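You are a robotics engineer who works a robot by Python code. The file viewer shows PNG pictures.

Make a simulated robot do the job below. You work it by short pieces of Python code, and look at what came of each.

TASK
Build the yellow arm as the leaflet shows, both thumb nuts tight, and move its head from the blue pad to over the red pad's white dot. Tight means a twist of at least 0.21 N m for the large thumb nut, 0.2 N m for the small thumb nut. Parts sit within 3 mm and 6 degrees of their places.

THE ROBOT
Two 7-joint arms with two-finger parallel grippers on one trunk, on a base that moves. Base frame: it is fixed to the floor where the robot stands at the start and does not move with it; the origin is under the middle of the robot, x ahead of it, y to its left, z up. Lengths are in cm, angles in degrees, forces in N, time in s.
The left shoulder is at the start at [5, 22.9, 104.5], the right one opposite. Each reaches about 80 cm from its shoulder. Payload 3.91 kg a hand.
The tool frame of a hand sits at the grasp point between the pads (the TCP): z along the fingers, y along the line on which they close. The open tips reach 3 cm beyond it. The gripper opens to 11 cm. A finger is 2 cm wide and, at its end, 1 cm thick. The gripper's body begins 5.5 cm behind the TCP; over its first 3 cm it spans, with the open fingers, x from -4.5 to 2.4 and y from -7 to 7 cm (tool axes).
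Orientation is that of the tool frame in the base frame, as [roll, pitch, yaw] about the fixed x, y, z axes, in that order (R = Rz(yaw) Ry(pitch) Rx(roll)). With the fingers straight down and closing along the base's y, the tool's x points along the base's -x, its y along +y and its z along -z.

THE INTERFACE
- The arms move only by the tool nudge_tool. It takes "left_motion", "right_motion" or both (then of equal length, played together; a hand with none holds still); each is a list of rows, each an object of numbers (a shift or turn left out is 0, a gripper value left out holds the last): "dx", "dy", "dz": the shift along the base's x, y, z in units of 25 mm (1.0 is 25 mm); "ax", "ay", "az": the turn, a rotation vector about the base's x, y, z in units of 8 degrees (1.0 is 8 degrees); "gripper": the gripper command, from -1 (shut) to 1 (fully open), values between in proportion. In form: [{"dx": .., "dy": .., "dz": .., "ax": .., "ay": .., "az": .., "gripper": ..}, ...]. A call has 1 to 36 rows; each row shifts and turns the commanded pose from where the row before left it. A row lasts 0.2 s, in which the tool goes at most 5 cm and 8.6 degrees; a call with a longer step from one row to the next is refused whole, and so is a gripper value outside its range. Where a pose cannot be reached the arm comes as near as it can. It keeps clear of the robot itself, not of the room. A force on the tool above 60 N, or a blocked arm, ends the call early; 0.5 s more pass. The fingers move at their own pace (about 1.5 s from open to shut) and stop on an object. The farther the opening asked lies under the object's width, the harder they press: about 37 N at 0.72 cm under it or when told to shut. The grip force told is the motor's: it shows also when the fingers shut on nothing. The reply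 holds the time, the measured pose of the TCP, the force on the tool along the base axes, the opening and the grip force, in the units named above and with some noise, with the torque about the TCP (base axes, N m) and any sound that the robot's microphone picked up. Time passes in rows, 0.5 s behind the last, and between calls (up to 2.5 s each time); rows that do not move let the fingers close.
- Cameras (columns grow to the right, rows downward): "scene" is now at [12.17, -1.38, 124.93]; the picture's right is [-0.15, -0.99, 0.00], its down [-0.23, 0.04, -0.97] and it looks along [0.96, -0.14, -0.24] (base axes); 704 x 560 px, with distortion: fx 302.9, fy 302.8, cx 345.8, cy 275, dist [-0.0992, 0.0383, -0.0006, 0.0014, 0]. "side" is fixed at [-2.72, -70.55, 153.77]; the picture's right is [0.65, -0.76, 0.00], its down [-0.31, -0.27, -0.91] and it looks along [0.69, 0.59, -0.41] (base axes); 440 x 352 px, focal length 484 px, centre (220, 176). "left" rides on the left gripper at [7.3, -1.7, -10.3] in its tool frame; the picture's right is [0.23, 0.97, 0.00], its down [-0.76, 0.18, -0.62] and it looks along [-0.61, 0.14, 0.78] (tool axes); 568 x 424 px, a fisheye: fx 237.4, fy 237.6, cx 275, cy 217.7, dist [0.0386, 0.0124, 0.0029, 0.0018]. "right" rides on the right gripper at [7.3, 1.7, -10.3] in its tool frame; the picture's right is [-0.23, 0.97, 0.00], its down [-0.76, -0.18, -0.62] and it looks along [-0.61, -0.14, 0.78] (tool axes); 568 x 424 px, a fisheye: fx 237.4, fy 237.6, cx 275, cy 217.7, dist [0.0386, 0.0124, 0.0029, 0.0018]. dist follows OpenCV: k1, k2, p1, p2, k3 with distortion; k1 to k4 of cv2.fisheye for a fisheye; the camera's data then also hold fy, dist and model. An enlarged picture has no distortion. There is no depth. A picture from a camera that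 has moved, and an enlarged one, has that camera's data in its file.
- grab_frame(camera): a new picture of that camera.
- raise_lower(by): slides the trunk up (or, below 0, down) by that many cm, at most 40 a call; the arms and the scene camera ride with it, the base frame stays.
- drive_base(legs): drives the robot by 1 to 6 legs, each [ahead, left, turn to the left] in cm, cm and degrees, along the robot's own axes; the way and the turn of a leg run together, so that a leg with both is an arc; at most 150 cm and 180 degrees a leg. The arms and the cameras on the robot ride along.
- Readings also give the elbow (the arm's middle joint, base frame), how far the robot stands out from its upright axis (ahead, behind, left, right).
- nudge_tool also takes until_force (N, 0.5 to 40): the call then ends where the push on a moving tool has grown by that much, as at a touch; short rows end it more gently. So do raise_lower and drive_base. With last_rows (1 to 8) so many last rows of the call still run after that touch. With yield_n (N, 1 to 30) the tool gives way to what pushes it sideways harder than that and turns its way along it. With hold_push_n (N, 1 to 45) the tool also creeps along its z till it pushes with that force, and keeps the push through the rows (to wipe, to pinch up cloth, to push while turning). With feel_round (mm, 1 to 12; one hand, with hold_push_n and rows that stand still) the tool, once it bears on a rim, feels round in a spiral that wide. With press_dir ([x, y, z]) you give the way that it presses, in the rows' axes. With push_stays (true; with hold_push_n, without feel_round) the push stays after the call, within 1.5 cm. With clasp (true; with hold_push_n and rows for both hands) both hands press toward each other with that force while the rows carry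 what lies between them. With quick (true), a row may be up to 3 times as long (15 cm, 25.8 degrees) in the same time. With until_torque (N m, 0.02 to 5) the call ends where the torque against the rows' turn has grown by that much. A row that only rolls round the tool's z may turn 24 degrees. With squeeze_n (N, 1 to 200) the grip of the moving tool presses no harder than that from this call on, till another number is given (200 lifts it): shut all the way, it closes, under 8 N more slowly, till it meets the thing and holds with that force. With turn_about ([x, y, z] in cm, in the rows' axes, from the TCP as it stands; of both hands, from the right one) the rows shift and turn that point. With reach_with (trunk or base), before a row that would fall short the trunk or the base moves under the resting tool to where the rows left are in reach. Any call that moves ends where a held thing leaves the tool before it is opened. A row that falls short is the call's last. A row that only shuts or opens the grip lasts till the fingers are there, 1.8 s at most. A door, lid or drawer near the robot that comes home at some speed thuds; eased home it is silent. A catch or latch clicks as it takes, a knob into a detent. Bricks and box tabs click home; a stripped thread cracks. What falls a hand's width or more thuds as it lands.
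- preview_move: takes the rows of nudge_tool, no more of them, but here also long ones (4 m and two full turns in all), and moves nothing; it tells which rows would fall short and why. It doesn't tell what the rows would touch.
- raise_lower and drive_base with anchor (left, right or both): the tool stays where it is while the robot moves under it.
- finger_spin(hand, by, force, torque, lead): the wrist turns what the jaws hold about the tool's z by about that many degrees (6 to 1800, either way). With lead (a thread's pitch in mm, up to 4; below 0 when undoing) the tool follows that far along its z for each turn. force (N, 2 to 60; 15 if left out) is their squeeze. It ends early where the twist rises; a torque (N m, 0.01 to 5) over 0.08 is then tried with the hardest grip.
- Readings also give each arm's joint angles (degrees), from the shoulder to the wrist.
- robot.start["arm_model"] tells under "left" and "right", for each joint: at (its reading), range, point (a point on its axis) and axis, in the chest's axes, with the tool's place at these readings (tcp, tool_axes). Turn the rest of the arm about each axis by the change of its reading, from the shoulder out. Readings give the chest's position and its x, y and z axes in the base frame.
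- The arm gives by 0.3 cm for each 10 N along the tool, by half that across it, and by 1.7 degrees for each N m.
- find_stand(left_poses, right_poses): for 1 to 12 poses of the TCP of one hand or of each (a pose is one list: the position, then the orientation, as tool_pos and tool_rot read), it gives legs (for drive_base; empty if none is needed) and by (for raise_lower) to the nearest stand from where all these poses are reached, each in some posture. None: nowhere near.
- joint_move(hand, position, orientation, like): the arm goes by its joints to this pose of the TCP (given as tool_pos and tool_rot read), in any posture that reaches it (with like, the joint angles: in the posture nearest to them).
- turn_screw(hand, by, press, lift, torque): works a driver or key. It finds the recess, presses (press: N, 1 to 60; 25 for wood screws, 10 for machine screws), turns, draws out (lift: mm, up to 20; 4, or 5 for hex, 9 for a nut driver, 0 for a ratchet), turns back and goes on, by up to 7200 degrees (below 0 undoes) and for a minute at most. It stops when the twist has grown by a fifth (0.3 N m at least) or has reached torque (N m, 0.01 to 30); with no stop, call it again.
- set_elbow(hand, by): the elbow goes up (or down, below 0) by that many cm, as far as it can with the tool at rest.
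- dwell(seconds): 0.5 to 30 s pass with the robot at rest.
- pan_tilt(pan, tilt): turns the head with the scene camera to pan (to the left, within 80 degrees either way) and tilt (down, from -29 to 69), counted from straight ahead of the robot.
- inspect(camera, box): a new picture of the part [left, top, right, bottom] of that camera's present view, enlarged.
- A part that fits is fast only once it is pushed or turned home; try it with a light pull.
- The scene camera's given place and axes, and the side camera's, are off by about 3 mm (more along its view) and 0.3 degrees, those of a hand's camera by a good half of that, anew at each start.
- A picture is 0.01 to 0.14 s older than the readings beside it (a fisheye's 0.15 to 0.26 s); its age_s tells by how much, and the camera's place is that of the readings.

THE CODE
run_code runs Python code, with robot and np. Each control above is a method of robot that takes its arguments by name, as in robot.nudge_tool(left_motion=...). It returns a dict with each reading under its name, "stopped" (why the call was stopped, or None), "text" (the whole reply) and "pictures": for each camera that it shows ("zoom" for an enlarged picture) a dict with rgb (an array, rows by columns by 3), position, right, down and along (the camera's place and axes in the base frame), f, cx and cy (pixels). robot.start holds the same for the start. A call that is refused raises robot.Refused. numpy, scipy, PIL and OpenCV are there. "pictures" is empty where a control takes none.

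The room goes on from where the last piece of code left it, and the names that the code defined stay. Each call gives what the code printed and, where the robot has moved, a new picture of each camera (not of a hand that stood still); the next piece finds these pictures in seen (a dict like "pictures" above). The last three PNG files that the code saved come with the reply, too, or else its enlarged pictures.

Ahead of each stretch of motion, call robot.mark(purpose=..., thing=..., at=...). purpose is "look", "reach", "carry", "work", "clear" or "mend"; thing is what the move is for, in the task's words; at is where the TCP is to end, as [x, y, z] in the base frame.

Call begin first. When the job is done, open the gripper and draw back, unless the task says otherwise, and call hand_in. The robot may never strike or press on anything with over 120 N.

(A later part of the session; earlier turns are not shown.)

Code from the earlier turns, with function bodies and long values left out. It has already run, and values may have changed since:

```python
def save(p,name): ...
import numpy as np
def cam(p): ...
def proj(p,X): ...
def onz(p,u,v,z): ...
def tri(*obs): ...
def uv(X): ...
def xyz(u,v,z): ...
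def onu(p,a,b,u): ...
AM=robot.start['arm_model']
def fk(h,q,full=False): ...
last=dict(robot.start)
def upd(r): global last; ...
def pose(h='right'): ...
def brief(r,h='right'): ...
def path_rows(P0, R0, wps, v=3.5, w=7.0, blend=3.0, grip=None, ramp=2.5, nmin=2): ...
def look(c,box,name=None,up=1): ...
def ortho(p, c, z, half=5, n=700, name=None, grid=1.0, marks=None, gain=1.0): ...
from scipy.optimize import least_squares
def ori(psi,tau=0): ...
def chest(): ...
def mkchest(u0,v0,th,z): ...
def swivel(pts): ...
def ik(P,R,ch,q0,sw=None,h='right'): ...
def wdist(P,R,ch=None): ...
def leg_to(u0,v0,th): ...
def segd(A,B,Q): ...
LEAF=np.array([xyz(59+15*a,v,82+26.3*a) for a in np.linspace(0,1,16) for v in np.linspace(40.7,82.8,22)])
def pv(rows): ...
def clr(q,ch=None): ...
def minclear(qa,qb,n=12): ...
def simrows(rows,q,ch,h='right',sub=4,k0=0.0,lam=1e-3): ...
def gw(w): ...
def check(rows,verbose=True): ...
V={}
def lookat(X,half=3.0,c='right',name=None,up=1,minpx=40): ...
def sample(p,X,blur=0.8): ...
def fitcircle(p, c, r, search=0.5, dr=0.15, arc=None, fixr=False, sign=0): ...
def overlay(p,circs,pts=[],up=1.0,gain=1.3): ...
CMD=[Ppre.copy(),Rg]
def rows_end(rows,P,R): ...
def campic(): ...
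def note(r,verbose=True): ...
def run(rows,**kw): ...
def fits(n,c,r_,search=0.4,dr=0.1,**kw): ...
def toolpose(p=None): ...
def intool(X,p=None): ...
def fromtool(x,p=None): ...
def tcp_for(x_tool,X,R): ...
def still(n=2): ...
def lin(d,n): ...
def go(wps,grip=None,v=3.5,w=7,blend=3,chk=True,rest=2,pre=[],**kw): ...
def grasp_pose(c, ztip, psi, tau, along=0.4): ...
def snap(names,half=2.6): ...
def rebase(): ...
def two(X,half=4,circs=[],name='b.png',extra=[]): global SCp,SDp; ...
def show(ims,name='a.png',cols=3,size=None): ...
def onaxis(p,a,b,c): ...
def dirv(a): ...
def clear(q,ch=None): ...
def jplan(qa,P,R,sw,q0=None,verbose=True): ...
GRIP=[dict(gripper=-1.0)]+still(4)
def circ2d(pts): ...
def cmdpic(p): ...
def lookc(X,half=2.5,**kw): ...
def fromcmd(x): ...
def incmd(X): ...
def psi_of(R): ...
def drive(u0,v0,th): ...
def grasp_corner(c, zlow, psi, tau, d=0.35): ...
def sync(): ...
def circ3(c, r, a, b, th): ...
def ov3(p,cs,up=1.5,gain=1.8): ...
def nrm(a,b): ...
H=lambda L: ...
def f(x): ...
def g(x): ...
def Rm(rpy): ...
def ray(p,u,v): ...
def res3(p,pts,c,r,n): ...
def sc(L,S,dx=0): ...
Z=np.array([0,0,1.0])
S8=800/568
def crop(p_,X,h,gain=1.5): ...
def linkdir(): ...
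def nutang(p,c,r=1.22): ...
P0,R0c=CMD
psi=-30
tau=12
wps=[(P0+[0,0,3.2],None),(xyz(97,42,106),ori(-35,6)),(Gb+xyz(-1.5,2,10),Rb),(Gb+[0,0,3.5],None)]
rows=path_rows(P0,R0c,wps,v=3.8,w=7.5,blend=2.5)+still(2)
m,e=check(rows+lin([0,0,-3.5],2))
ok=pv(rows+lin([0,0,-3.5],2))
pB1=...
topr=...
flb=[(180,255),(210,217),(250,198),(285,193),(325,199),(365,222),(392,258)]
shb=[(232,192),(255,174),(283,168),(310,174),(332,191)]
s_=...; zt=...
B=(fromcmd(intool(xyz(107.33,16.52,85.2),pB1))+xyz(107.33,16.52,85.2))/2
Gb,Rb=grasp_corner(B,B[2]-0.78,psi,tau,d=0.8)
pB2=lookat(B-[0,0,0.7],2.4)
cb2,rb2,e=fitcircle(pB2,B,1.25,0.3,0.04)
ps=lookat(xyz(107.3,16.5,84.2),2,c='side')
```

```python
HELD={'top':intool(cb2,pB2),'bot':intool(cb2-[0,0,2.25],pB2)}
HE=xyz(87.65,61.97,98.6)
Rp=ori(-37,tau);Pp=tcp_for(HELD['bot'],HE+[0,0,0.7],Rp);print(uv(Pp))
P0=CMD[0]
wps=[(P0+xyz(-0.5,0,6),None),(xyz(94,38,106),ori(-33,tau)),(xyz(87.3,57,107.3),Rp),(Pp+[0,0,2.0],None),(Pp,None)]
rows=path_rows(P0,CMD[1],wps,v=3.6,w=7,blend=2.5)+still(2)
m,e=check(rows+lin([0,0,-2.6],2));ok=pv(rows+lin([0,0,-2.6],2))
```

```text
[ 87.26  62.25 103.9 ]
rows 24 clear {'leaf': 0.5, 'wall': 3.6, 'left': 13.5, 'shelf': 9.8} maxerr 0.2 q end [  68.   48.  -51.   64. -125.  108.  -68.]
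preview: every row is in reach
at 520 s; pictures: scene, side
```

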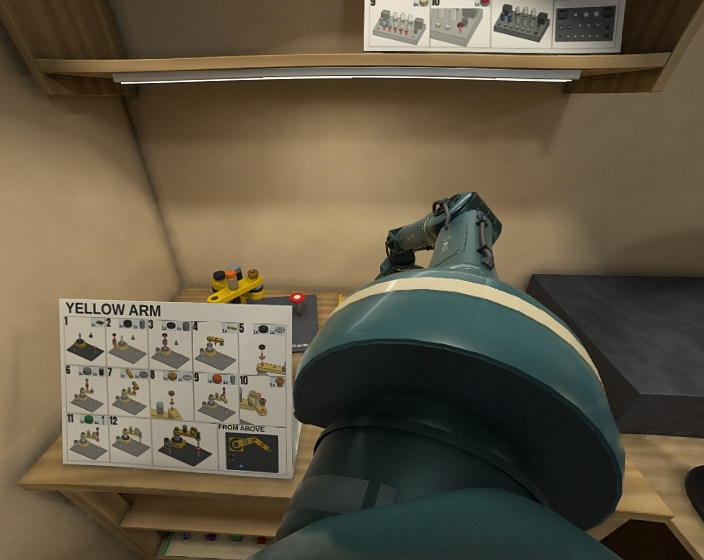

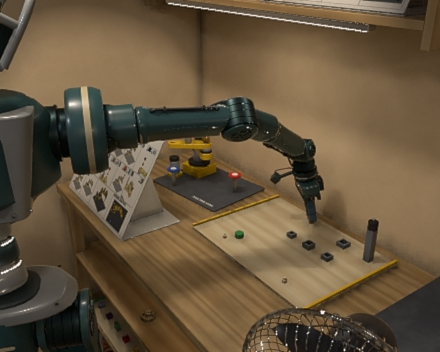

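```python
def capsd(q,ch=None):
    c,C=ch or chest();p,T,pts,_=fk('right',q,True);W=(C@pts.T).T+c;p=C@p+c;T=C@T
    camp=p+T@np.array([8.2,1.9,-11.3])
    caps=[(W[1],W[3],5.5),(W[3],W[3]+.01,7),(W[3],W[5],5.0),(W[5],p-T[:,2]*9,5),(p-T[:,2]*7+T[:,1]*5,p-T[:,2]*7-T[:,1]*5,3.2),(camp,camp+.01,2.5),(p+T[:,2]*3,p-T[:,2]*5,3)]
    return [round(segd(A,B,LEAF)-r,1) for A,B,r in caps],uv(W[3]).round(1)
for ps_ in [-37,-55,-70,-90,-110,-140,-170]:
    Rp=ori(ps_,tau);Pp=tcp_for(HELD['bot'],HE+[0,0,0.7],Rp)
    wps=[(P0+xyz(-0.5,0,6),None),(xyz(94,38,106),ori((ps_-30)/2,tau)),(xyz(87.5,57,107.3),Rp),(Pp+[0,0,2.0],None),(Pp,None)]
    rows=path_rows(P0,CMD[1],wps,v=3.6,w=7,blend=2.5)+still(2)+lin([0,0,-2.6],2)
    o,e=simrows(rows,last['right_joint angles'],chest(),sub=2)
    print(ps_,len(rows),'err %.1f'%e.max(),capsd(o[-1]),min(clear(x)['leaf'] for x in o),o[-1].round(0))
```

```text
-37 24 err 0.2 ([np.float64(1.9), np.float64(0.4), np.float64(2.0), np.float64(6.9), np.float64(6.0), np.float64(4.1), np.float64(9.7)], array([ 76.2,  36.2, 113.9])) 0.4 [  68.   48.  -51.   64. -125.  108.  -68.]
-55 24 err 0.8 ([np.float64(2.1), np.float64(0.6), np.float64(2.5), np.float64(7.5), np.float64(5.3), np.float64(6.8), np.float64(10.0)], array([ 75.9,  37.4, 114.9])) 0.6 [  72.   46.  -55.   58. -122.  108.  -52.]
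-70 24 err 1.0 ([np.float64(2.5), np.float64(1.0), np.float64(3.0), np.float64(8.0), np.float64(5.2), np.float64(9.4), np.float64(10.4)], array([ 75.6,  38.3, 115.8])) 1.0 [  75.   45.  -59.   53. -119.  108.  -39.]
-90 24 err 1.2 ([np.float64(3.1), np.float64(1.6), np.float64(3.6), np.float64(8.8), np.float64(5.5), np.float64(13.2), np.float64(10.9)], array([ 75.2,  39.2, 116.6])) 1.6 [  77.   43.  -62.   46. -115.  108.  -22.]
-110 24 err 1.3 ([np.float64(3.5), np.float64(2.0), np.float64(4.0), np.float64(9.6), np.float64(6.5), np.float64(16.8), np.float64(11.4)], array([ 75. ,  39.8, 117.2])) 2.0 [  79.   42.  -63.   41. -111.  108.   -5.]
-140 26 err 1.1 ([np.float64(3.7), np.float64(2.2), np.float64(4.2), np.float64(10.6), np.float64(8.8), np.float64(20.8), np.float64(12.0)], array([ 75.2,  39.5, 117.3])) 2.2 [  79.   43.  -62.   38. -107.  107.   22.]
-170 31 err 0.7 ([np.float64(3.3), np.float64(1.8), np.float64(3.8), np.float64(11.1), np.float64(11.5), np.float64(22.3), np.float64(12.3)], array([ 76. ,  37.6, 116.3])) 1.8 [  75.   46.  -55.   42. -105.  106.   53.]
at 520 s; pictures: none, as the robot has not moved
```

```python
c0,C0=chest()
for up in [5,6.5]:
  ch=(c0+[0,0,up],C0);P1=P0+[0,0,up]
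  for ps_ in [-37,-55]:
    Rp=ori(ps_,tau);Pp=tcp_for(HELD['bot'],HE+[0,0,0.7],Rp)
    wps=[(xyz(95,38,105),ori((ps_-30)/2,tau)),(xyz(87.5,57,107.3),Rp),(Pp+[0,0,2.0],None),(Pp,None)]
    rows=path_rows(P1,CMD[1],wps,v=3.6,w=7,blend=2.5)+still(2)+lin([0,0,-2.6],2)
    o,e=simrows(rows,last['right_joint angles'],ch,sub=2)
    print(up,ps_,len(rows),'err %.1f'%e.max(),capsd(o[-1],ch),min(clear(x,ch)['leaf'] for x in o),min(clear(x,ch)['shelf'] for x in o),o[-1].round(0),o[:,5].max())
```

```text
5 -37 22 err 0.0 ([np.float64(6.2), np.float64(4.7), np.float64(6.0), np.float64(6.9), np.float64(6.0), np.float64(4.1), np.float64(9.7)], array([ 76.3,  35.6, 118.5])) 4.1 10.1 [  67.   49.  -60.   62. -120.   99.  -66.] 105.78719806920905
5 -55 22 err 0.0 ([np.float64(5.7), np.float64(4.2), np.float64(5.9), np.float64(7.5), np.float64(5.3), np.float64(6.8), np.float64(10.0)], array([ 75.8,  37. , 118.8])) 4.2 9.8 [  69.   46.  -61.   56. -119.  101.  -51.] 108.44262502217505
6.5 -37 22 err 0.0 ([np.float64(7.2), np.float64(5.7), np.float64(7.0), np.float64(6.9), np.float64(6.0), np.float64(4.1), np.float64(9.7)], array([ 76.3,  35.6, 119.7])) 4.1 10.1 [  67.   49.  -62.   61. -119.   96.  -65.] 103.35049332777233
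6.5 -55 22 err 0.0 ([np.float64(6.8), np.float64(5.3), np.float64(6.9), np.float64(7.5), np.float64(5.3), np.float64(6.8), np.float64(10.0)], array([ 75.7,  37.1, 119.9])) 5.3 9.8 [  68.   46.  -62.   55. -118.   99.  -51.] 106.03528077582462
at 520 s; pictures: none, as the robot has not moved
```

```python
Rp=ori(-45,tau);Pp=tcp_for(HELD['bot'],HE+[0,0,0.7],Rp)
robot.mark(purpose='carry',thing='brass bush',at=list(Pp+[0,0,-2.2]))
r=robot.raise_lower(by=6.5);CMD[0]=CMD[0]+[0,0,6.5];note(r)
wps=[(xyz(95,38,105),ori(-38,tau)),(xyz(87.5,57,107.3),Rp),(Pp+[0,0,2.0],None),(Pp,None)]
r=go(wps,v=3.6,w=7,blend=2.5,chk=2.5)
print(capsd(np.array(last['right_joint angles'])))
pB3=lookat(fromcmd(HELD['bot']),2.8)
cb3,rb3,e=fitcircle(pB3,fromtool(HELD['top'],pB3),1.24,0.2,0.03);print(uv(cb3),rb3,e,intool(cb3,pB3),HELD['top'])
he3,re3,e=fitcircle(pB3,HE,0.93,0.4,0.02,arc=[(50,220)],fixr=True);print('hole',uv(he3),e)
show([overlay(pB3,[(cb3,rb3),(cb3-[0,0,2.2],0.76),(he3,0.93)])],'a.png',size=800)
two(HE+[0,0,0.8],3)
```

```text
t 521.4 uv [106.97  16.98  93.94] meas-cmd [ 0.01  0.23 -0.08] rot err [ 0.08 -0.05  0.12] cam-cmd(tool) [  7.31   1.74 -10.15] F [-0.99 -0.56  0.1 ] M [ 0.01  0.   -0.03] w 2.53 gf 36.8
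   q [46.4, 92.8, -93.0, 47.9, -64.0, 50.7, -129.6] elbow [ 77.74  13.94 127.03] chest z 127.31 stopped: None
rows 20 clear {'leaf': 5.9, 'wall': 3.6, 'left': 12.3, 'shelf': 10.1} maxerr 0.0 q end [  71.   48.  -64.   60. -117.  100.  -59.]
preview: every row is in reach
t 523.0 uv [102.34  25.43  98.47] meas-cmd [ 15.04 -36.88  -5.43] rot err [-0.2  -0.09 12.08] cam-cmd(tool) [-27.22 -15.85   2.72] F [ 0.78  0.61 -0.3 ] M [-0.02  0.    0.  ] w 0.0 gf 21.0
   q [48.0, 99.3, -78.5, 72.1, -86.7, 60.8, -101.3] elbow [ 76.78  11.72 129.82] chest z 127.38 stopped: stopped in row 6 (right hand): the held thing left the tool; the commanded pose is now the measured one
   >> stopped in row 6 (right hand): the held thing left the tool; the commanded pose is now the measured one
([np.float64(27.0), np.float64(29.1), np.float64(23.4), np.float64(24.3), np.float64(27.5), np.float64(19.6), np.float64(28.5)], array([ 76.7,  11.7, 129.7]))
[102.37  25.36  96.04] 1.2644484407751322 0.012466871017777664 [0.33 0.04 2.33] [0.02 0.02 2.4 ]
hole [87.4  62.33 98.6 ] 0.0
at 523 s; pictures: scene, right, left, side, a.png, b.png
```

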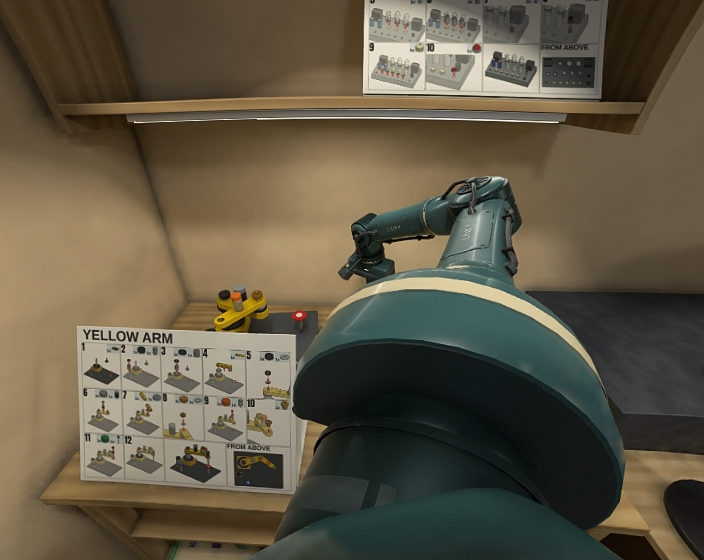

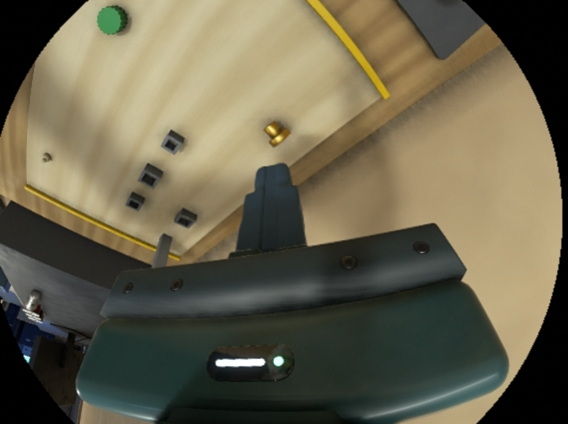

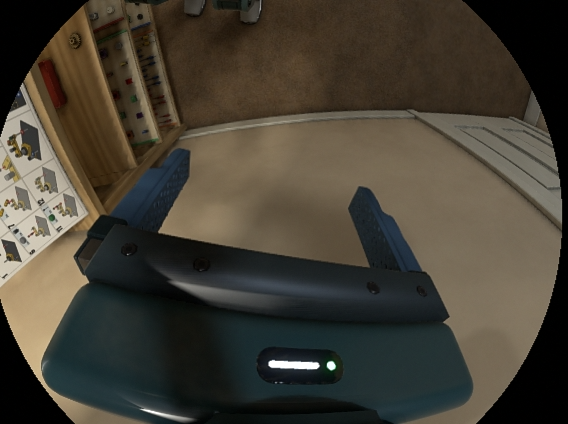

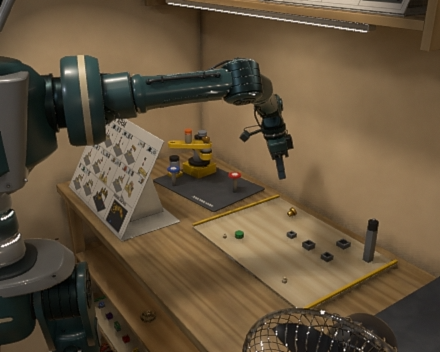

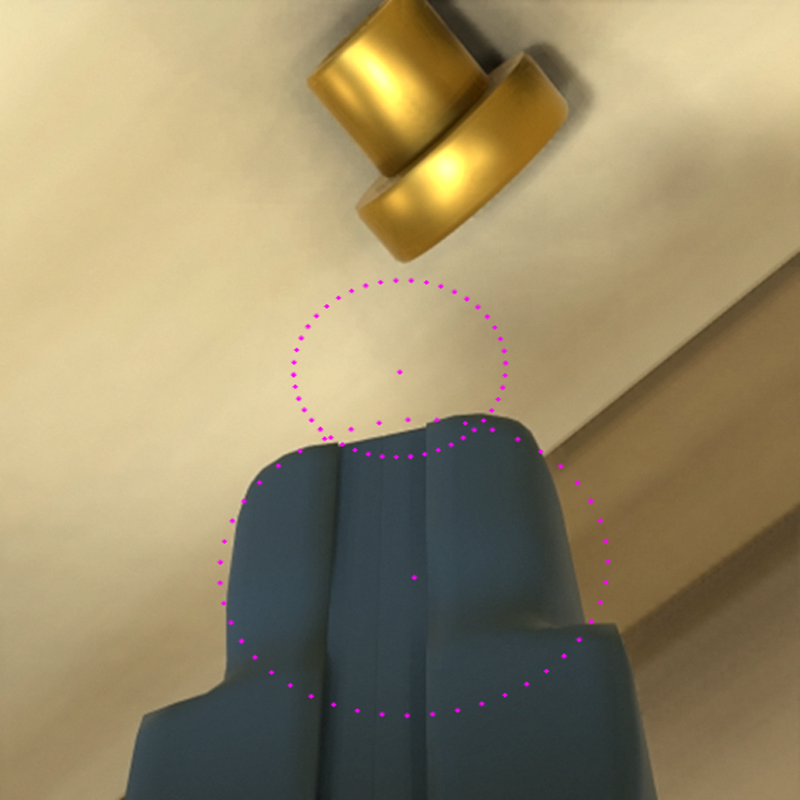

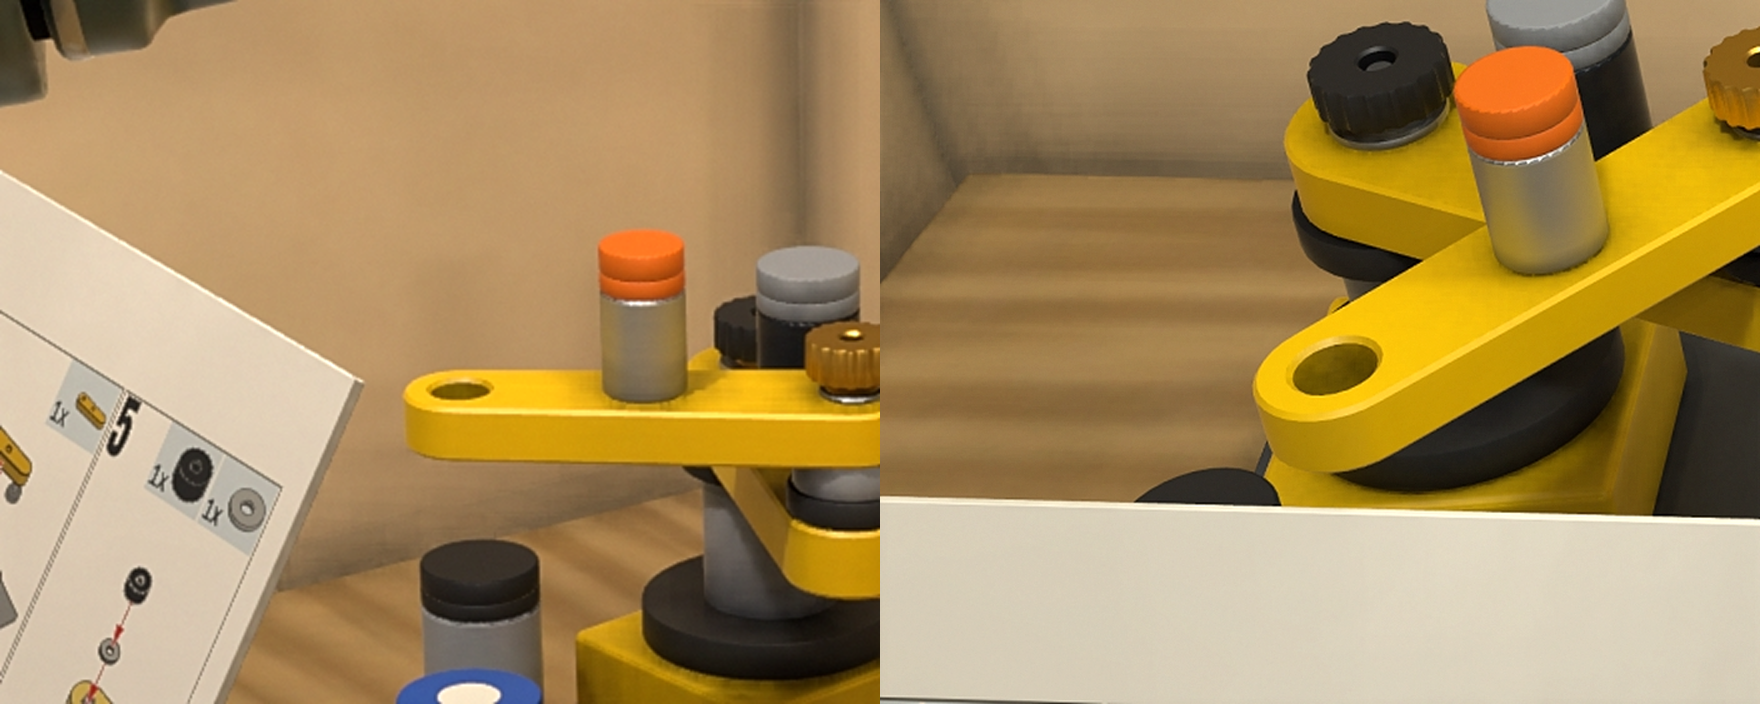

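```python
print(last['text'][-250:])
sync()
p0=campic();X=onz(p0,276,133,84.0);print(uv(X))
pF1=lookat(X,2.6);sF1=lookat(X,2,c='side')
r=robot.dwell(seconds=1.0);upd(r)
pF2=lookat(X,2.6);sF2=lookat(X,2,c='side')
show([overlay(pF1,[],[X]),overlay(pF2,[],[X]),crop(sF2,X,70,1.2),ortho(pF2,X,84.0,half=3,n=700)],'a.png',cols=2,size=800)
```

```text
on: [31.02, 20.35, 127.38]
chest axes: [[0.5605, 0.8282, 0.0002], [-0.8282, 0.5605, 0.0004], [0.0002, -0.0004, 1.0]]
head pan, tilt: [-67.9, 32.0]
stopped in row 6 (right hand): the held thing left the tool; the commanded pose is now the measured one
[105.47  23.18  84.  ]
at 524 s; pictures: scene, side, a.png
```

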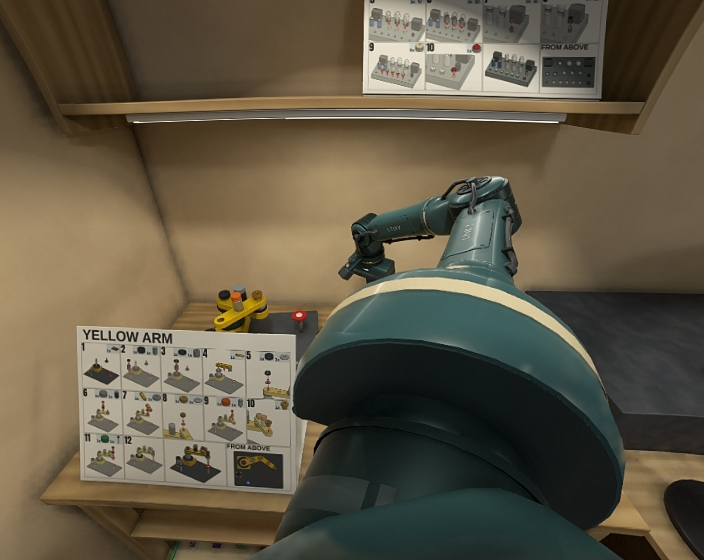

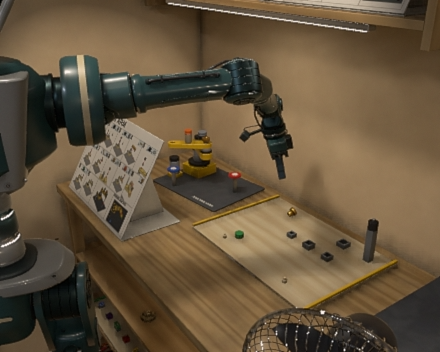

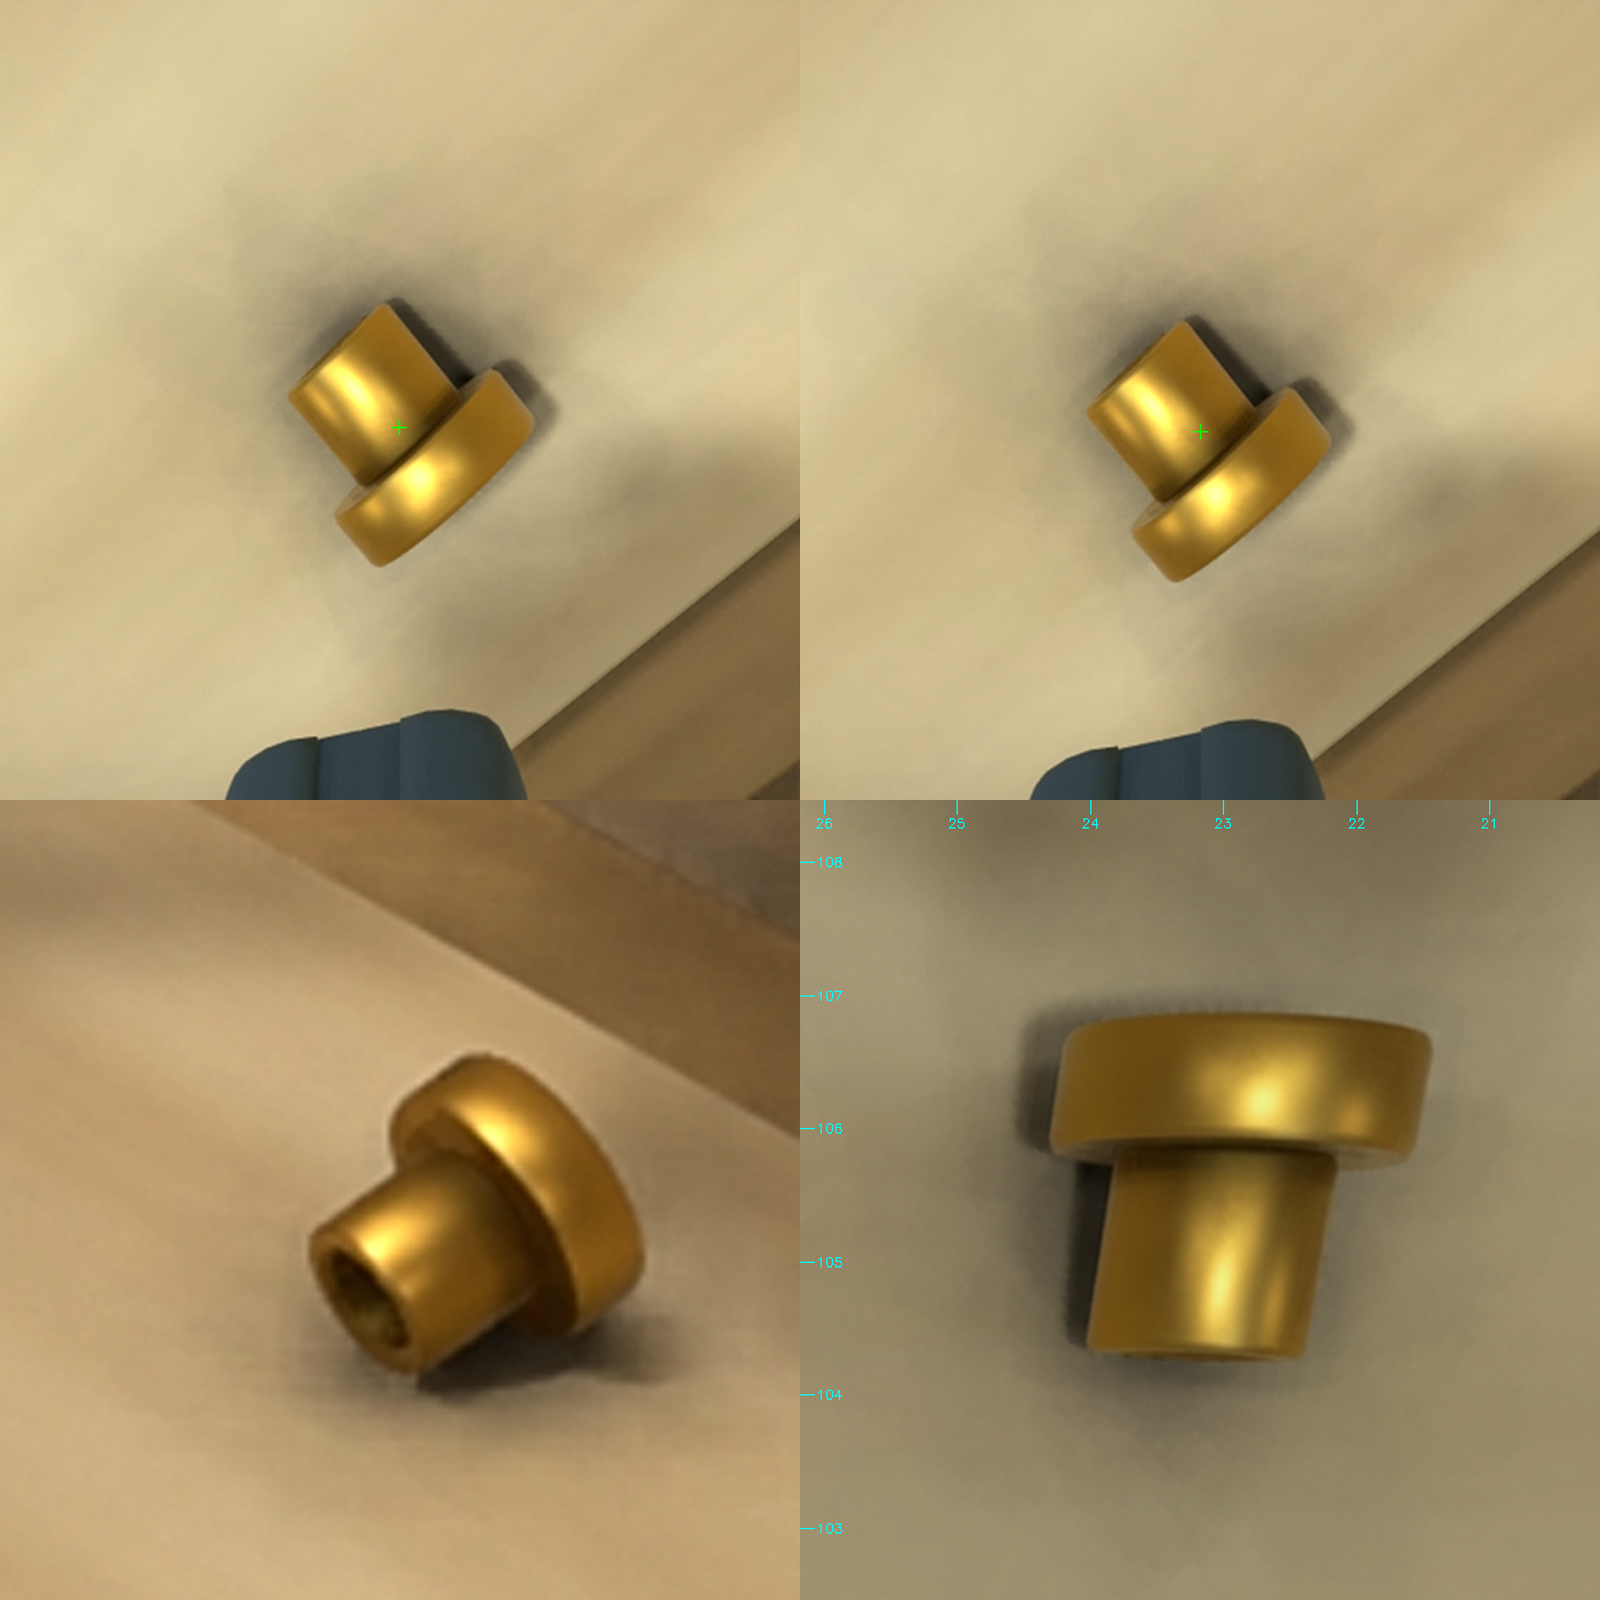

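```python
a_=onz(pF2,*sc([(1137.5,365.5)],S8,800)[0],83.6);b_=onz(pF2,*sc([(1211,460)],S8,800)[0],84.1);c_=onz(pF2,*sc([(1253.5,511.5)],S8,800)[0],84.35)
print(uv(a_),uv(b_),uv(c_),np.linalg.norm(a_-b_),np.linalg.norm(b_-c_));d_=uv(a_-c_);phi=np.degrees(np.arctan2(d_[1],d_[0]));print('phi',phi)
F=(b_+c_)/2
def gp(F,psi,tau,a=0.95):
    R=ori(psi,tau);return tcp_for([0,0,3-a],F,R),R
def sim(P0,R0_,segs,q=None):
    q=np.array(last['right_joint angles']) if q is None else q
    for nm,wps in segs:
        rows=path_rows(P0,R0_,wps,v=3.0,w=7.5,blend=2.0)
        o,e=simrows(rows,q,chest(),sub=2);ds=[clear(x) for x in o];q=o[-1];P0,R0_=rows_end(rows,P0,R0_)
        print(nm,len(rows),{k:float(min(d[k] for d in ds)) for k in ['leaf','wall','shelf']},'err %.1f'%e.max(),'end',q.round(0),'min',o.min(0).round(0),'max',o.max(0).round(0))
    return q
print(np.array(AM['right']['range']).T)
G1,R1=gp(F,phi-180,14)
for phi2,L in [(90,xyz(96,28.5,84.23)),(65,xyz(96,28.5,84.23))]:
    G2,R2=gp(L,phi2-180,14);G3,R3=gp(L,phi2-180,-52,0.9);Pp,Rp=gp(HE+[0,0,0.37+1.5+0.7],-55,18.5,0.9)
    sim(*CMD,[('g1',[(G1+[0,0,4],R1),(G1,None)]),('lay',[(G1+[0,0,2.5],None),(G2+[0,0,2.5],R2),(G2,None)]),('pitch',[(gp(L+[0,0,0.6],phi2-180,-20)[0],ori(phi2-180,-20)),(G3,R3)]),
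      ('carry',[(G3+[0,0,5],None),(xyz(91,42,105),ori(-75,-5)),(xyz(87.3,57,107.5),Rp),(Pp+[0,0,2],None),(Pp-[0,0,1.4],None)])])
```

```text
[104.5   23.11  83.6 ] [105.78  23.03  84.1 ] [106.54  22.99  84.35] 1.3787193888738105 0.7967093241104236
phi 176.52852109624573
[[ -66.  -23. -147.    2. -164. -115. -172.]
 [ 170.  147.  147.  144.  164.  115.  172.]]
g1 8 {'leaf': 19.5, 'wall': 5.7, 'shelf': 10.3} err 0.0 end [  40.   84.  -93.   48.  -60.   37. -151.] min [  40.   84.  -93.   48.  -87.   37. -151.] max [  48.   99.  -78.   72.  -60.   61. -101.]
lay 16 {'leaf': 15.4, 'wall': 5.7, 'shelf': 12.0} err 0.0 end [ 47.  83. -89.  65. -86.  61. -37.] min [  40.   83.  -93.   48.  -89.   37. -151.] max [ 49.  89. -88.  69. -60.  64. -36.]
pitch 12 {'leaf': 15.4, 'wall': 10.9, 'shelf': 11.4} err 0.0 end [  26.   80. -115.   46.   53.   66. -142.] min [  26.   80. -115.   46.  -86.   34. -142.] max [ 47.  93. -89.  69.  53.  66. -37.]
carry 20 {'leaf': 6.1, 'wall': 10.9, 'shelf': 5.4} err 5.0 end [-66. 147.  19.  54. -50.  69. -52.] min [ -66.   80. -115.   46.  -55.   36. -142.] max [ 37. 147.  19.  90.  53.  71. -47.]
g1 8 {'leaf': 19.5, 'wall': 5.7, 'shelf': 10.3} err 0.0 end [  40.   84.  -93.   48.  -60.   37. -151.] min [  40.   84.  -93.   48.  -87.   37. -151.] max [  48.   99.  -78.   72.  -60.   61. -101.]
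lay 20 {'leaf': 16.1, 'wall': 5.7, 'shelf': 12.2} err 0.0 end [ 48.  80. -89.  58. -77.  65. -21.] min [  40.   80.  -93.   48.  -86.   37. -151.] max [ 50.  88. -88.  62. -60.  67. -20.]
pitch 12 {'leaf': 16.1, 'wall': 10.2, 'shelf': 10.9} err 11.9 end [  67.   90. -147.   73.   79.   46. -157.] min [  41.   80. -147.   58.  -77.   17. -157.] max [ 97. 103. -89.  78.  79.  65. -21.]
carry 21 {'leaf': 9.0, 'wall': 13.5, 'shelf': 4.0} err 7.2 end [-66. 147.  20.  45. -44.  71. -58.] min [ -66.   90. -147.   45.  -44.   20. -157.] max [ 71. 147.  20.  92.  79.  73. -58.]
at 524 s; pictures: none, as the robot has not moved
```

```python
def sim2(P0,R0_,segs,q=None,ch=None):
    q=np.array(last['right_joint angles']) if q is None else q;ch=ch or chest();O=[];E=0;n=0;ends=[]
    for wps in segs:
        rows=path_rows(P0,R0_,wps,v=3.0,w=7.5,blend=2.0);n+=len(rows)
        o,e=simrows(rows,q,ch,sub=1);q=o[-1];P0,R0_=rows_end(rows,P0,R0_);O.append(o);E=max(E,e.max());ends.append(q.round(0))
    O=np.vstack(O);ds=[clear(x,ch) for x in O[::2]]
    return n,round(E,1),{k:float(min(d[k] for d in ds)) for k in ['leaf','wall','shelf']},int(np.abs(np.diff(O,axis=0)).sum()),int(np.abs(np.diff(O,axis=0)).max()),O.min(0).round(0),O.max(0).round(0),ends
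np.set_printoptions(linewidth=200)
for Lu,Lv in [(100,27),(96,28.5)]:
 L=xyz(Lu,Lv,84.23)
 for phi2,t2,pp in [(120,-35,(-55,35.5)),(90,-35,(-55,35.5)),(90,-45,(-55,25.5)),(120,-45,(-55,25.5)),(-30,-45,(-55,25.5)),(-60,-45,(-55,25.5)),(-90,-45,(-55,25.5))]:
    ps2=phi2-180
    G2,R2=gp(L,ps2,14 if ps2>-120 else -5);G3,R3=gp(L,ps2,t2,0.9);Pp,Rp=gp(HE+[0,0,0.37+1.5+0.7],*pp,0.9)
    mid=[(G1+[0,0,2.5],None)]+([((G1+G2)/2+[0,0,2.5],ori(ps2/2,5))] if ps2<-120 else [])+[(G2+[0,0,2.5],R2),(G2,None)]
    res=sim2(*CMD,[[(G1+[0,0,4],R1),(G1,None)],mid,[(G3,R3)],[(G3+[0,0,5],None),(xyz(91,42,105),ori((ps2+pp[0])/2,0)),(xyz(87.3,57,107.5),Rp),(Pp+[0,0,2],None),(Pp-[0,0,1.4],None)]])
    print((Lu,Lv),phi2,t2,res[:7],'g2',res[7][2],'end',res[7][3])
```

```text
(100, 27) 120 -35 (51, np.float64(109.0), {'leaf': 15.8, 'wall': 5.7, 'shelf': 10.3}, 1726, 344, array([ -66.,  -23., -147.,    2., -164., -115., -172.]), array([ 53.,  99., -78.,  72., -15., 115., 172.])) g2 [ -66.  -23. -147.    2. -164. -115.  172.] end [ -66.  -23. -147.    2. -164. -115.  172.]
(100, 27) 90 -35 (55, np.float64(11.2), {'leaf': 5.4, 'wall': 5.7, 'shelf': 6.5}, 1259, 18, array([ -66.,   78.,  -94.,   42.,  -87.,   37., -151.]), array([ 51., 147.,  27.,  89.,  17.,  85., -37.])) g2 [  18.   83.  -89.   42.   17.   54. -120.] end [-66. 147.  26.  48. -65.  82. -45.]
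(100, 27) 90 -45 (56, np.float64(7.3), {'leaf': 6.6, 'wall': 5.7, 'shelf': 5.5}, 1292, 17, array([ -66.,   76.,  -94.,   29.,  -87.,   37., -151.]), array([ 51., 147.,  21.,  89.,  31.,  75., -47.])) g2 [  11.   76.  -87.   29.   31.   66. -127.] end [-66. 147.  21.  51. -55.  74. -49.]
(100, 27) 120 -45 (52, np.float64(109.1), {'leaf': 17.0, 'wall': 5.7, 'shelf': 10.3}, 1723, 343, array([ -66.,  -23., -147.,    2., -164., -115., -171.]), array([ 49.,  99., -78.,  72., -16., 115., 172.])) g2 [ -66.  -23. -147.    2. -164. -115.  172.] end [ -66.  -23. -147.    2. -164. -115.  172.]
(100, 27) -30 -45 (78, np.float64(0.0), {'leaf': 4.0, 'wall': 3.2, 'shelf': 10.0}, 1267, 15, array([  40.,   41., -100.,   43., -141.,   37., -151.]), array([ 81.,  99., -73.,  99., -60., 109., 136.])) g2 [  48.   82. -100.   81. -141.   60.  136.] end [  78.   41.  -82.   49. -116.  101.  -48.]
(100, 27) -60 -45 (86, np.float64(0.0), {'leaf': 4.0, 'wall': 2.2, 'shelf': 10.0}, 1219, 12, array([  40.,   41., -104.,   41., -121.,   37., -151.]), array([ 87.,  99., -78.,  94., -60., 106., 138.])) g2 [  55.   71. -104.   60. -117.   73.  138.] end [  82.   41.  -93.   49. -108.   98.  -47.]
(100, 27) -90 -45 (94, np.float64(3.5), {'leaf': 0.8, 'wall': 1.4, 'shelf': 9.8}, 1393, 41, array([  40.,   45., -109.,    2., -108.,   37., -151.]), array([ 93.,  99., -78.,  98., -60., 106., 147.])) g2 [  59.   64. -109.   43.  -92.   83.  144.] end [  86.   45. -100.   63. -103.   98.  -37.]
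(96, 28.5) 120 -35 (50, np.float64(1.5), {'leaf': 3.3, 'wall': 5.7, 'shelf': 10.0}, 1277, 14, array([  28.,   33.,  -95.,   31., -135.,   37., -151.]), array([ 74.,  99., -49.,  89.,   1., 115., -46.])) g2 [  28.   76.  -94.   31.    1.   72. -134.] end [  72.   33.  -70.   41. -135.  108.  -53.]
(96, 28.5) 90 -35 (54, np.float64(2.7), {'leaf': 3.3, 'wall': 5.7, 'shelf': 8.1}, 1460, 27, array([   4.,   32., -107.,   41., -142.,   34., -151.]), array([ 71., 106.,  -8.,  90.,  21., 115., -36.])) g2 [  36.   90. -107.   60.   21.   43. -125.] end [  70.   32.  -62.   41. -142.  110.  -54.]
(96, 28.5) 90 -45 (55, np.float64(7.7), {'leaf': 5.7, 'wall': 5.7, 'shelf': 6.5}, 1421, 21, array([ -66.,   83., -111.,   48.,  -89.,   34., -151.]), array([ 50., 147.,  25.,  90.,  41.,  78., -36.])) g2 [  30.   85. -111.   53.   41.   56. -138.] end [-66. 147.  24.  52. -58.  75. -48.]
(96, 28.5) 120 -45 (51, np.float64(7.7), {'leaf': 1.6, 'wall': 5.7, 'shelf': 7.1}, 1415, 44, array([ -66.,   68.,  -95.,   14.,  -95.,   37., -151.]), array([ 48., 147.,  30., 105.,  11.,  83., -36.])) g2 [  24.   90.  -94.   60.   11.   65. -143.] end [-66. 147.  30.  66. -63.  80. -36.]
(96, 28.5) -30 -45 (78, np.float64(0.0), {'leaf': 4.0, 'wall': 5.3, 'shelf': 10.0}, 1269, 14, array([  40.,   40.,  -96.,   48., -144.,   37., -151.]), array([ 79.,  99., -69., 104., -60., 110., 141.])) g2 [  44.   82.  -96.   89. -144.   67.  141.] end [  76.   40.  -79.   49. -118.  102.  -48.]
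(96, 28.5) -60 -45 (86, np.float64(0.0), {'leaf': 4.0, 'wall': 4.7, 'shelf': 10.0}, 1222, 12, array([  40.,   41.,  -97.,   48., -123.,   37., -151.]), array([ 84.,  99., -78.,  97., -60., 108., 145.])) g2 [  52.   72.  -97.   71. -121.   79.  145.] end [  80.   41.  -87.   49. -112.  100.  -47.]
(96, 28.5) -90 -45 (94, np.float64(0.0), {'leaf': 4.0, 'wall': 3.7, 'shelf': 9.9}, 1261, 12, array([  40.,   41.,  -99.,   40., -109.,   37., -151.]), array([ 88.,  99., -78.,  91., -60., 105., 148.])) g2 [ 55.  60. -99.  40. -99.  87. 145.] end [  82.   41.  -93.   49. -107.   98.  -47.]
at 524 s; pictures: none, as the robot has not moved
```

```python
G1,R1=gp(F,phi-180,7)
for Lu,Lv,phi2 in [(98.5,23.5,-35),(98.5,23.5,-45),(98.5,21,-45)]:
    L=xyz(Lu,Lv,84.23);ps2=phi2-180
    G2,R2=gp(L,ps2,4);G3,R3=gp(L,ps2,-50,0.9);Pp,Rp=gp(HE+[0,0,0.37+1.5+0.7],-52,20.5,0.9)
    mid=[(G1+[0,0,2.5],None),(G1*.25+G2*.75+[0,0,2.5],ori(ps2/2,5)),(G2+[0,0,2.0],R2),(G2,None)]
    res=sim2(*CMD,[[(G1+[0,0,4],R1),(G1,None)],mid,[(G3,R3)],[(G3+[0,0,5],None),(xyz(93,38,103),ori(-140,-10)),(xyz(87.5,57,107.5),Rp),(Pp+[0,0,2],None),(Pp-[0,0,1.4],None)]])
    print((Lu,Lv),phi2,res[:7],*res[7])
```

```text
(98.5, 23.5) -35 (82, np.float64(0.0), {'leaf': 4.5, 'wall': 3.9, 'shelf': 10.3}, 1375, 16, array([  39.,   44.,  -99.,   34., -144.,   41., -162.]), array([ 76., 104., -65., 104., -48., 108., 144.])) [  39.   78.  -90.   34.  -51.   49. -162.] [ 44.  88. -98.  55. -48.  49.  54.] [  43.   82.  -99.   84. -144.   66.  144.] [  74.   44.  -73.   54. -118.  101.  -51.]
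(98.5, 23.5) -45 (84, np.float64(0.0), {'leaf': 4.5, 'wall': 3.8, 'shelf': 10.3}, 1347, 16, array([  39.,   44.,  -99.,   34., -137.,   43., -162.]), array([ 78., 103., -70., 103., -48., 107., 144.])) [  39.   78.  -90.   34.  -51.   49. -162.] [ 44.  88. -99.  56. -48.  48.  64.] [  46.   79.  -99.   78. -135.   71.  144.] [  75.   44.  -77.   54. -116.   99.  -50.]
(98.5, 21) -45 (84, np.float64(0.0), {'leaf': 4.5, 'wall': 3.8, 'shelf': 10.3}, 1379, 17, array([  39.,   44., -100.,   34., -137.,   41., -162.]), array([ 76., 104., -63., 104., -42., 108., 145.])) [  39.   78.  -90.   34.  -51.   49. -162.] [  41.   89. -100.   55.  -42.   47.   59.] [  41.   82.  -96.   80. -136.   68.  145.] [  73.   44.  -72.   54. -119.  101.  -51.]
at 524 s; pictures: none, as the robot has not moved
```

```python
G1,R1=gp(F,phi-180,9)
robot.mark(purpose='mend',thing='brass bush',at=list(G1))
r=go([(G1+[0,0,5],R1),(G1+[0,0,3.2],None)],grip=gw(4.1),v=2.5,blend=1.5,chk=2.5);sync()
pF3=lookat(F,2.4)
show([overlay(pF3,[],[F]),ortho(pF3,F,84.23,half=3,n=700)],'a.png',size=800)
```

```text
rows 10 clear {'leaf': 19.5, 'wall': 5.6, 'left': 50.8, 'shelf': 10.3} maxerr 0.0 q end [  43.   86.  -90.   46.  -60.   47. -155.]
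preview: every row is in reach
t 526.2 uv [105.81  22.83  89.36] meas-cmd [-0.04 -0.2  -0.09] rot err [ 0.19 -0.21  0.3 ] cam-cmd(tool) [  7.27   1.48 -10.19] F [ 0.66 -0.56 -0.3 ] M [ 0.01 -0.01  0.  ] w 4.1 gf 0.0
   q [41.3, 85.9, -88.7, 46.1, -59.7, 47.0, -154.9] elbow [ 78.15  15.99 124.36] chest z 127.38 stopped: None
at 526 s; pictures: scene, right, side, a.png
```

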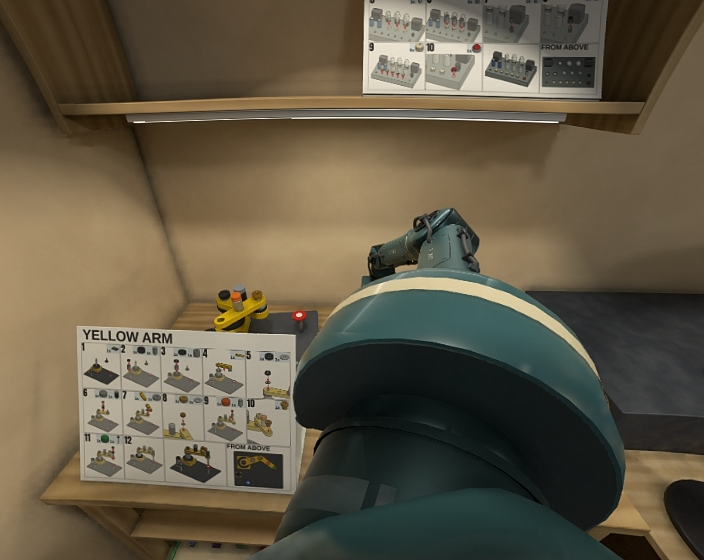

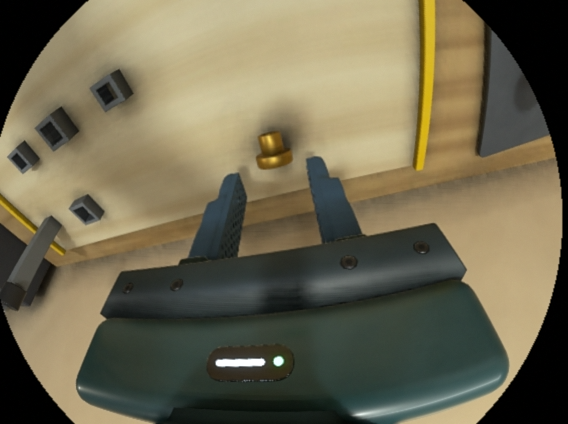

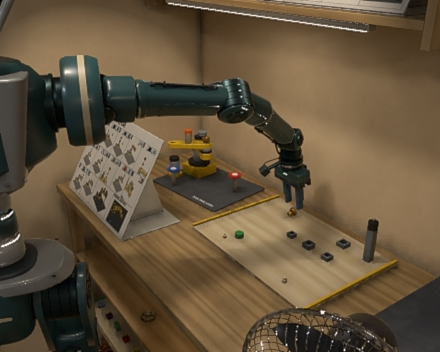

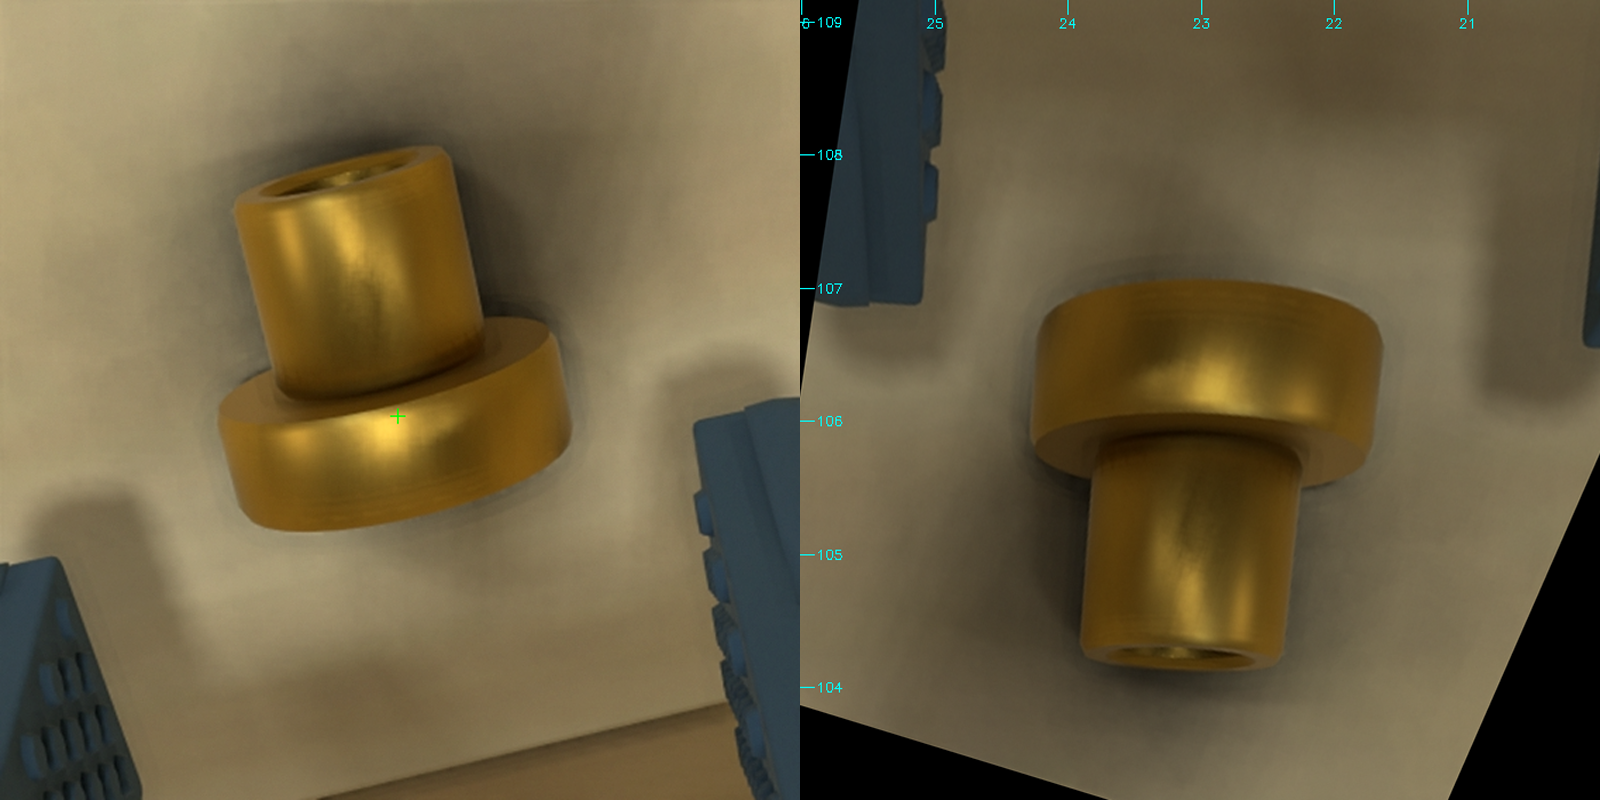

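```python
Fp=xyz(106.24,22.95,84.23);F=(fromcmd(intool(Fp,pF3))+Fp)/2;print(uv(F))
G1,R1=gp(F,phi-180,9,0.95)
r=go([(G1+[0,0,1.5],R1),(G1,None)],v=1.0,blend=0.8,rest=1,chk=2.5)
r=run(GRIP,squeeze_n=20)
pF4=lookat(F,2.4);sF4=lookat(F,2,c='side')
show([overlay(pF4,[],[F]),crop(sF4,F,70,1.2)],'a.png',size=800)
```

```text
[106.22  22.93  84.22]
rows 7 clear {'leaf': 19.5, 'wall': 5.6, 'left': 54.7, 'shelf': 12.9} maxerr 0.0 q end [  38.   80.  -89.   39.  -54.   46. -159.]
preview: every row is in reach
t 527.6 uv [105.98  23.09  86.32] meas-cmd [0.08 0.15 0.07] rot err [-0.29  0.12 -0.28] cam-cmd(tool) [  7.16   1.92 -10.34] F [ 0.63  0.36 -0.1 ] M [0.01 0.02 0.01] w 4.1 gf 0.0
   q [38.0, 79.7, -88.8, 38.0, -55.2, 46.5, -158.3] elbow [ 78.19  18.13 121.59] chest z 127.38 stopped: None
t 529.6 uv [105.97  23.1   86.32] meas-cmd [0.08 0.16 0.07] rot err [-0.29  0.12 -0.28] cam-cmd(tool) [  7.17   1.92 -10.34] F [-0.61 -0.05 -1.  ] M [-0.02  0.01 -0.01] w 2.51 gf 17.4
   q [38.0, 79.8, -88.8, 38.1, -55.2, 46.4, -158.3] elbow [ 78.19  18.13 121.59] chest z 127.38 stopped: None
at 530 s; pictures: scene, right, side, a.png
```

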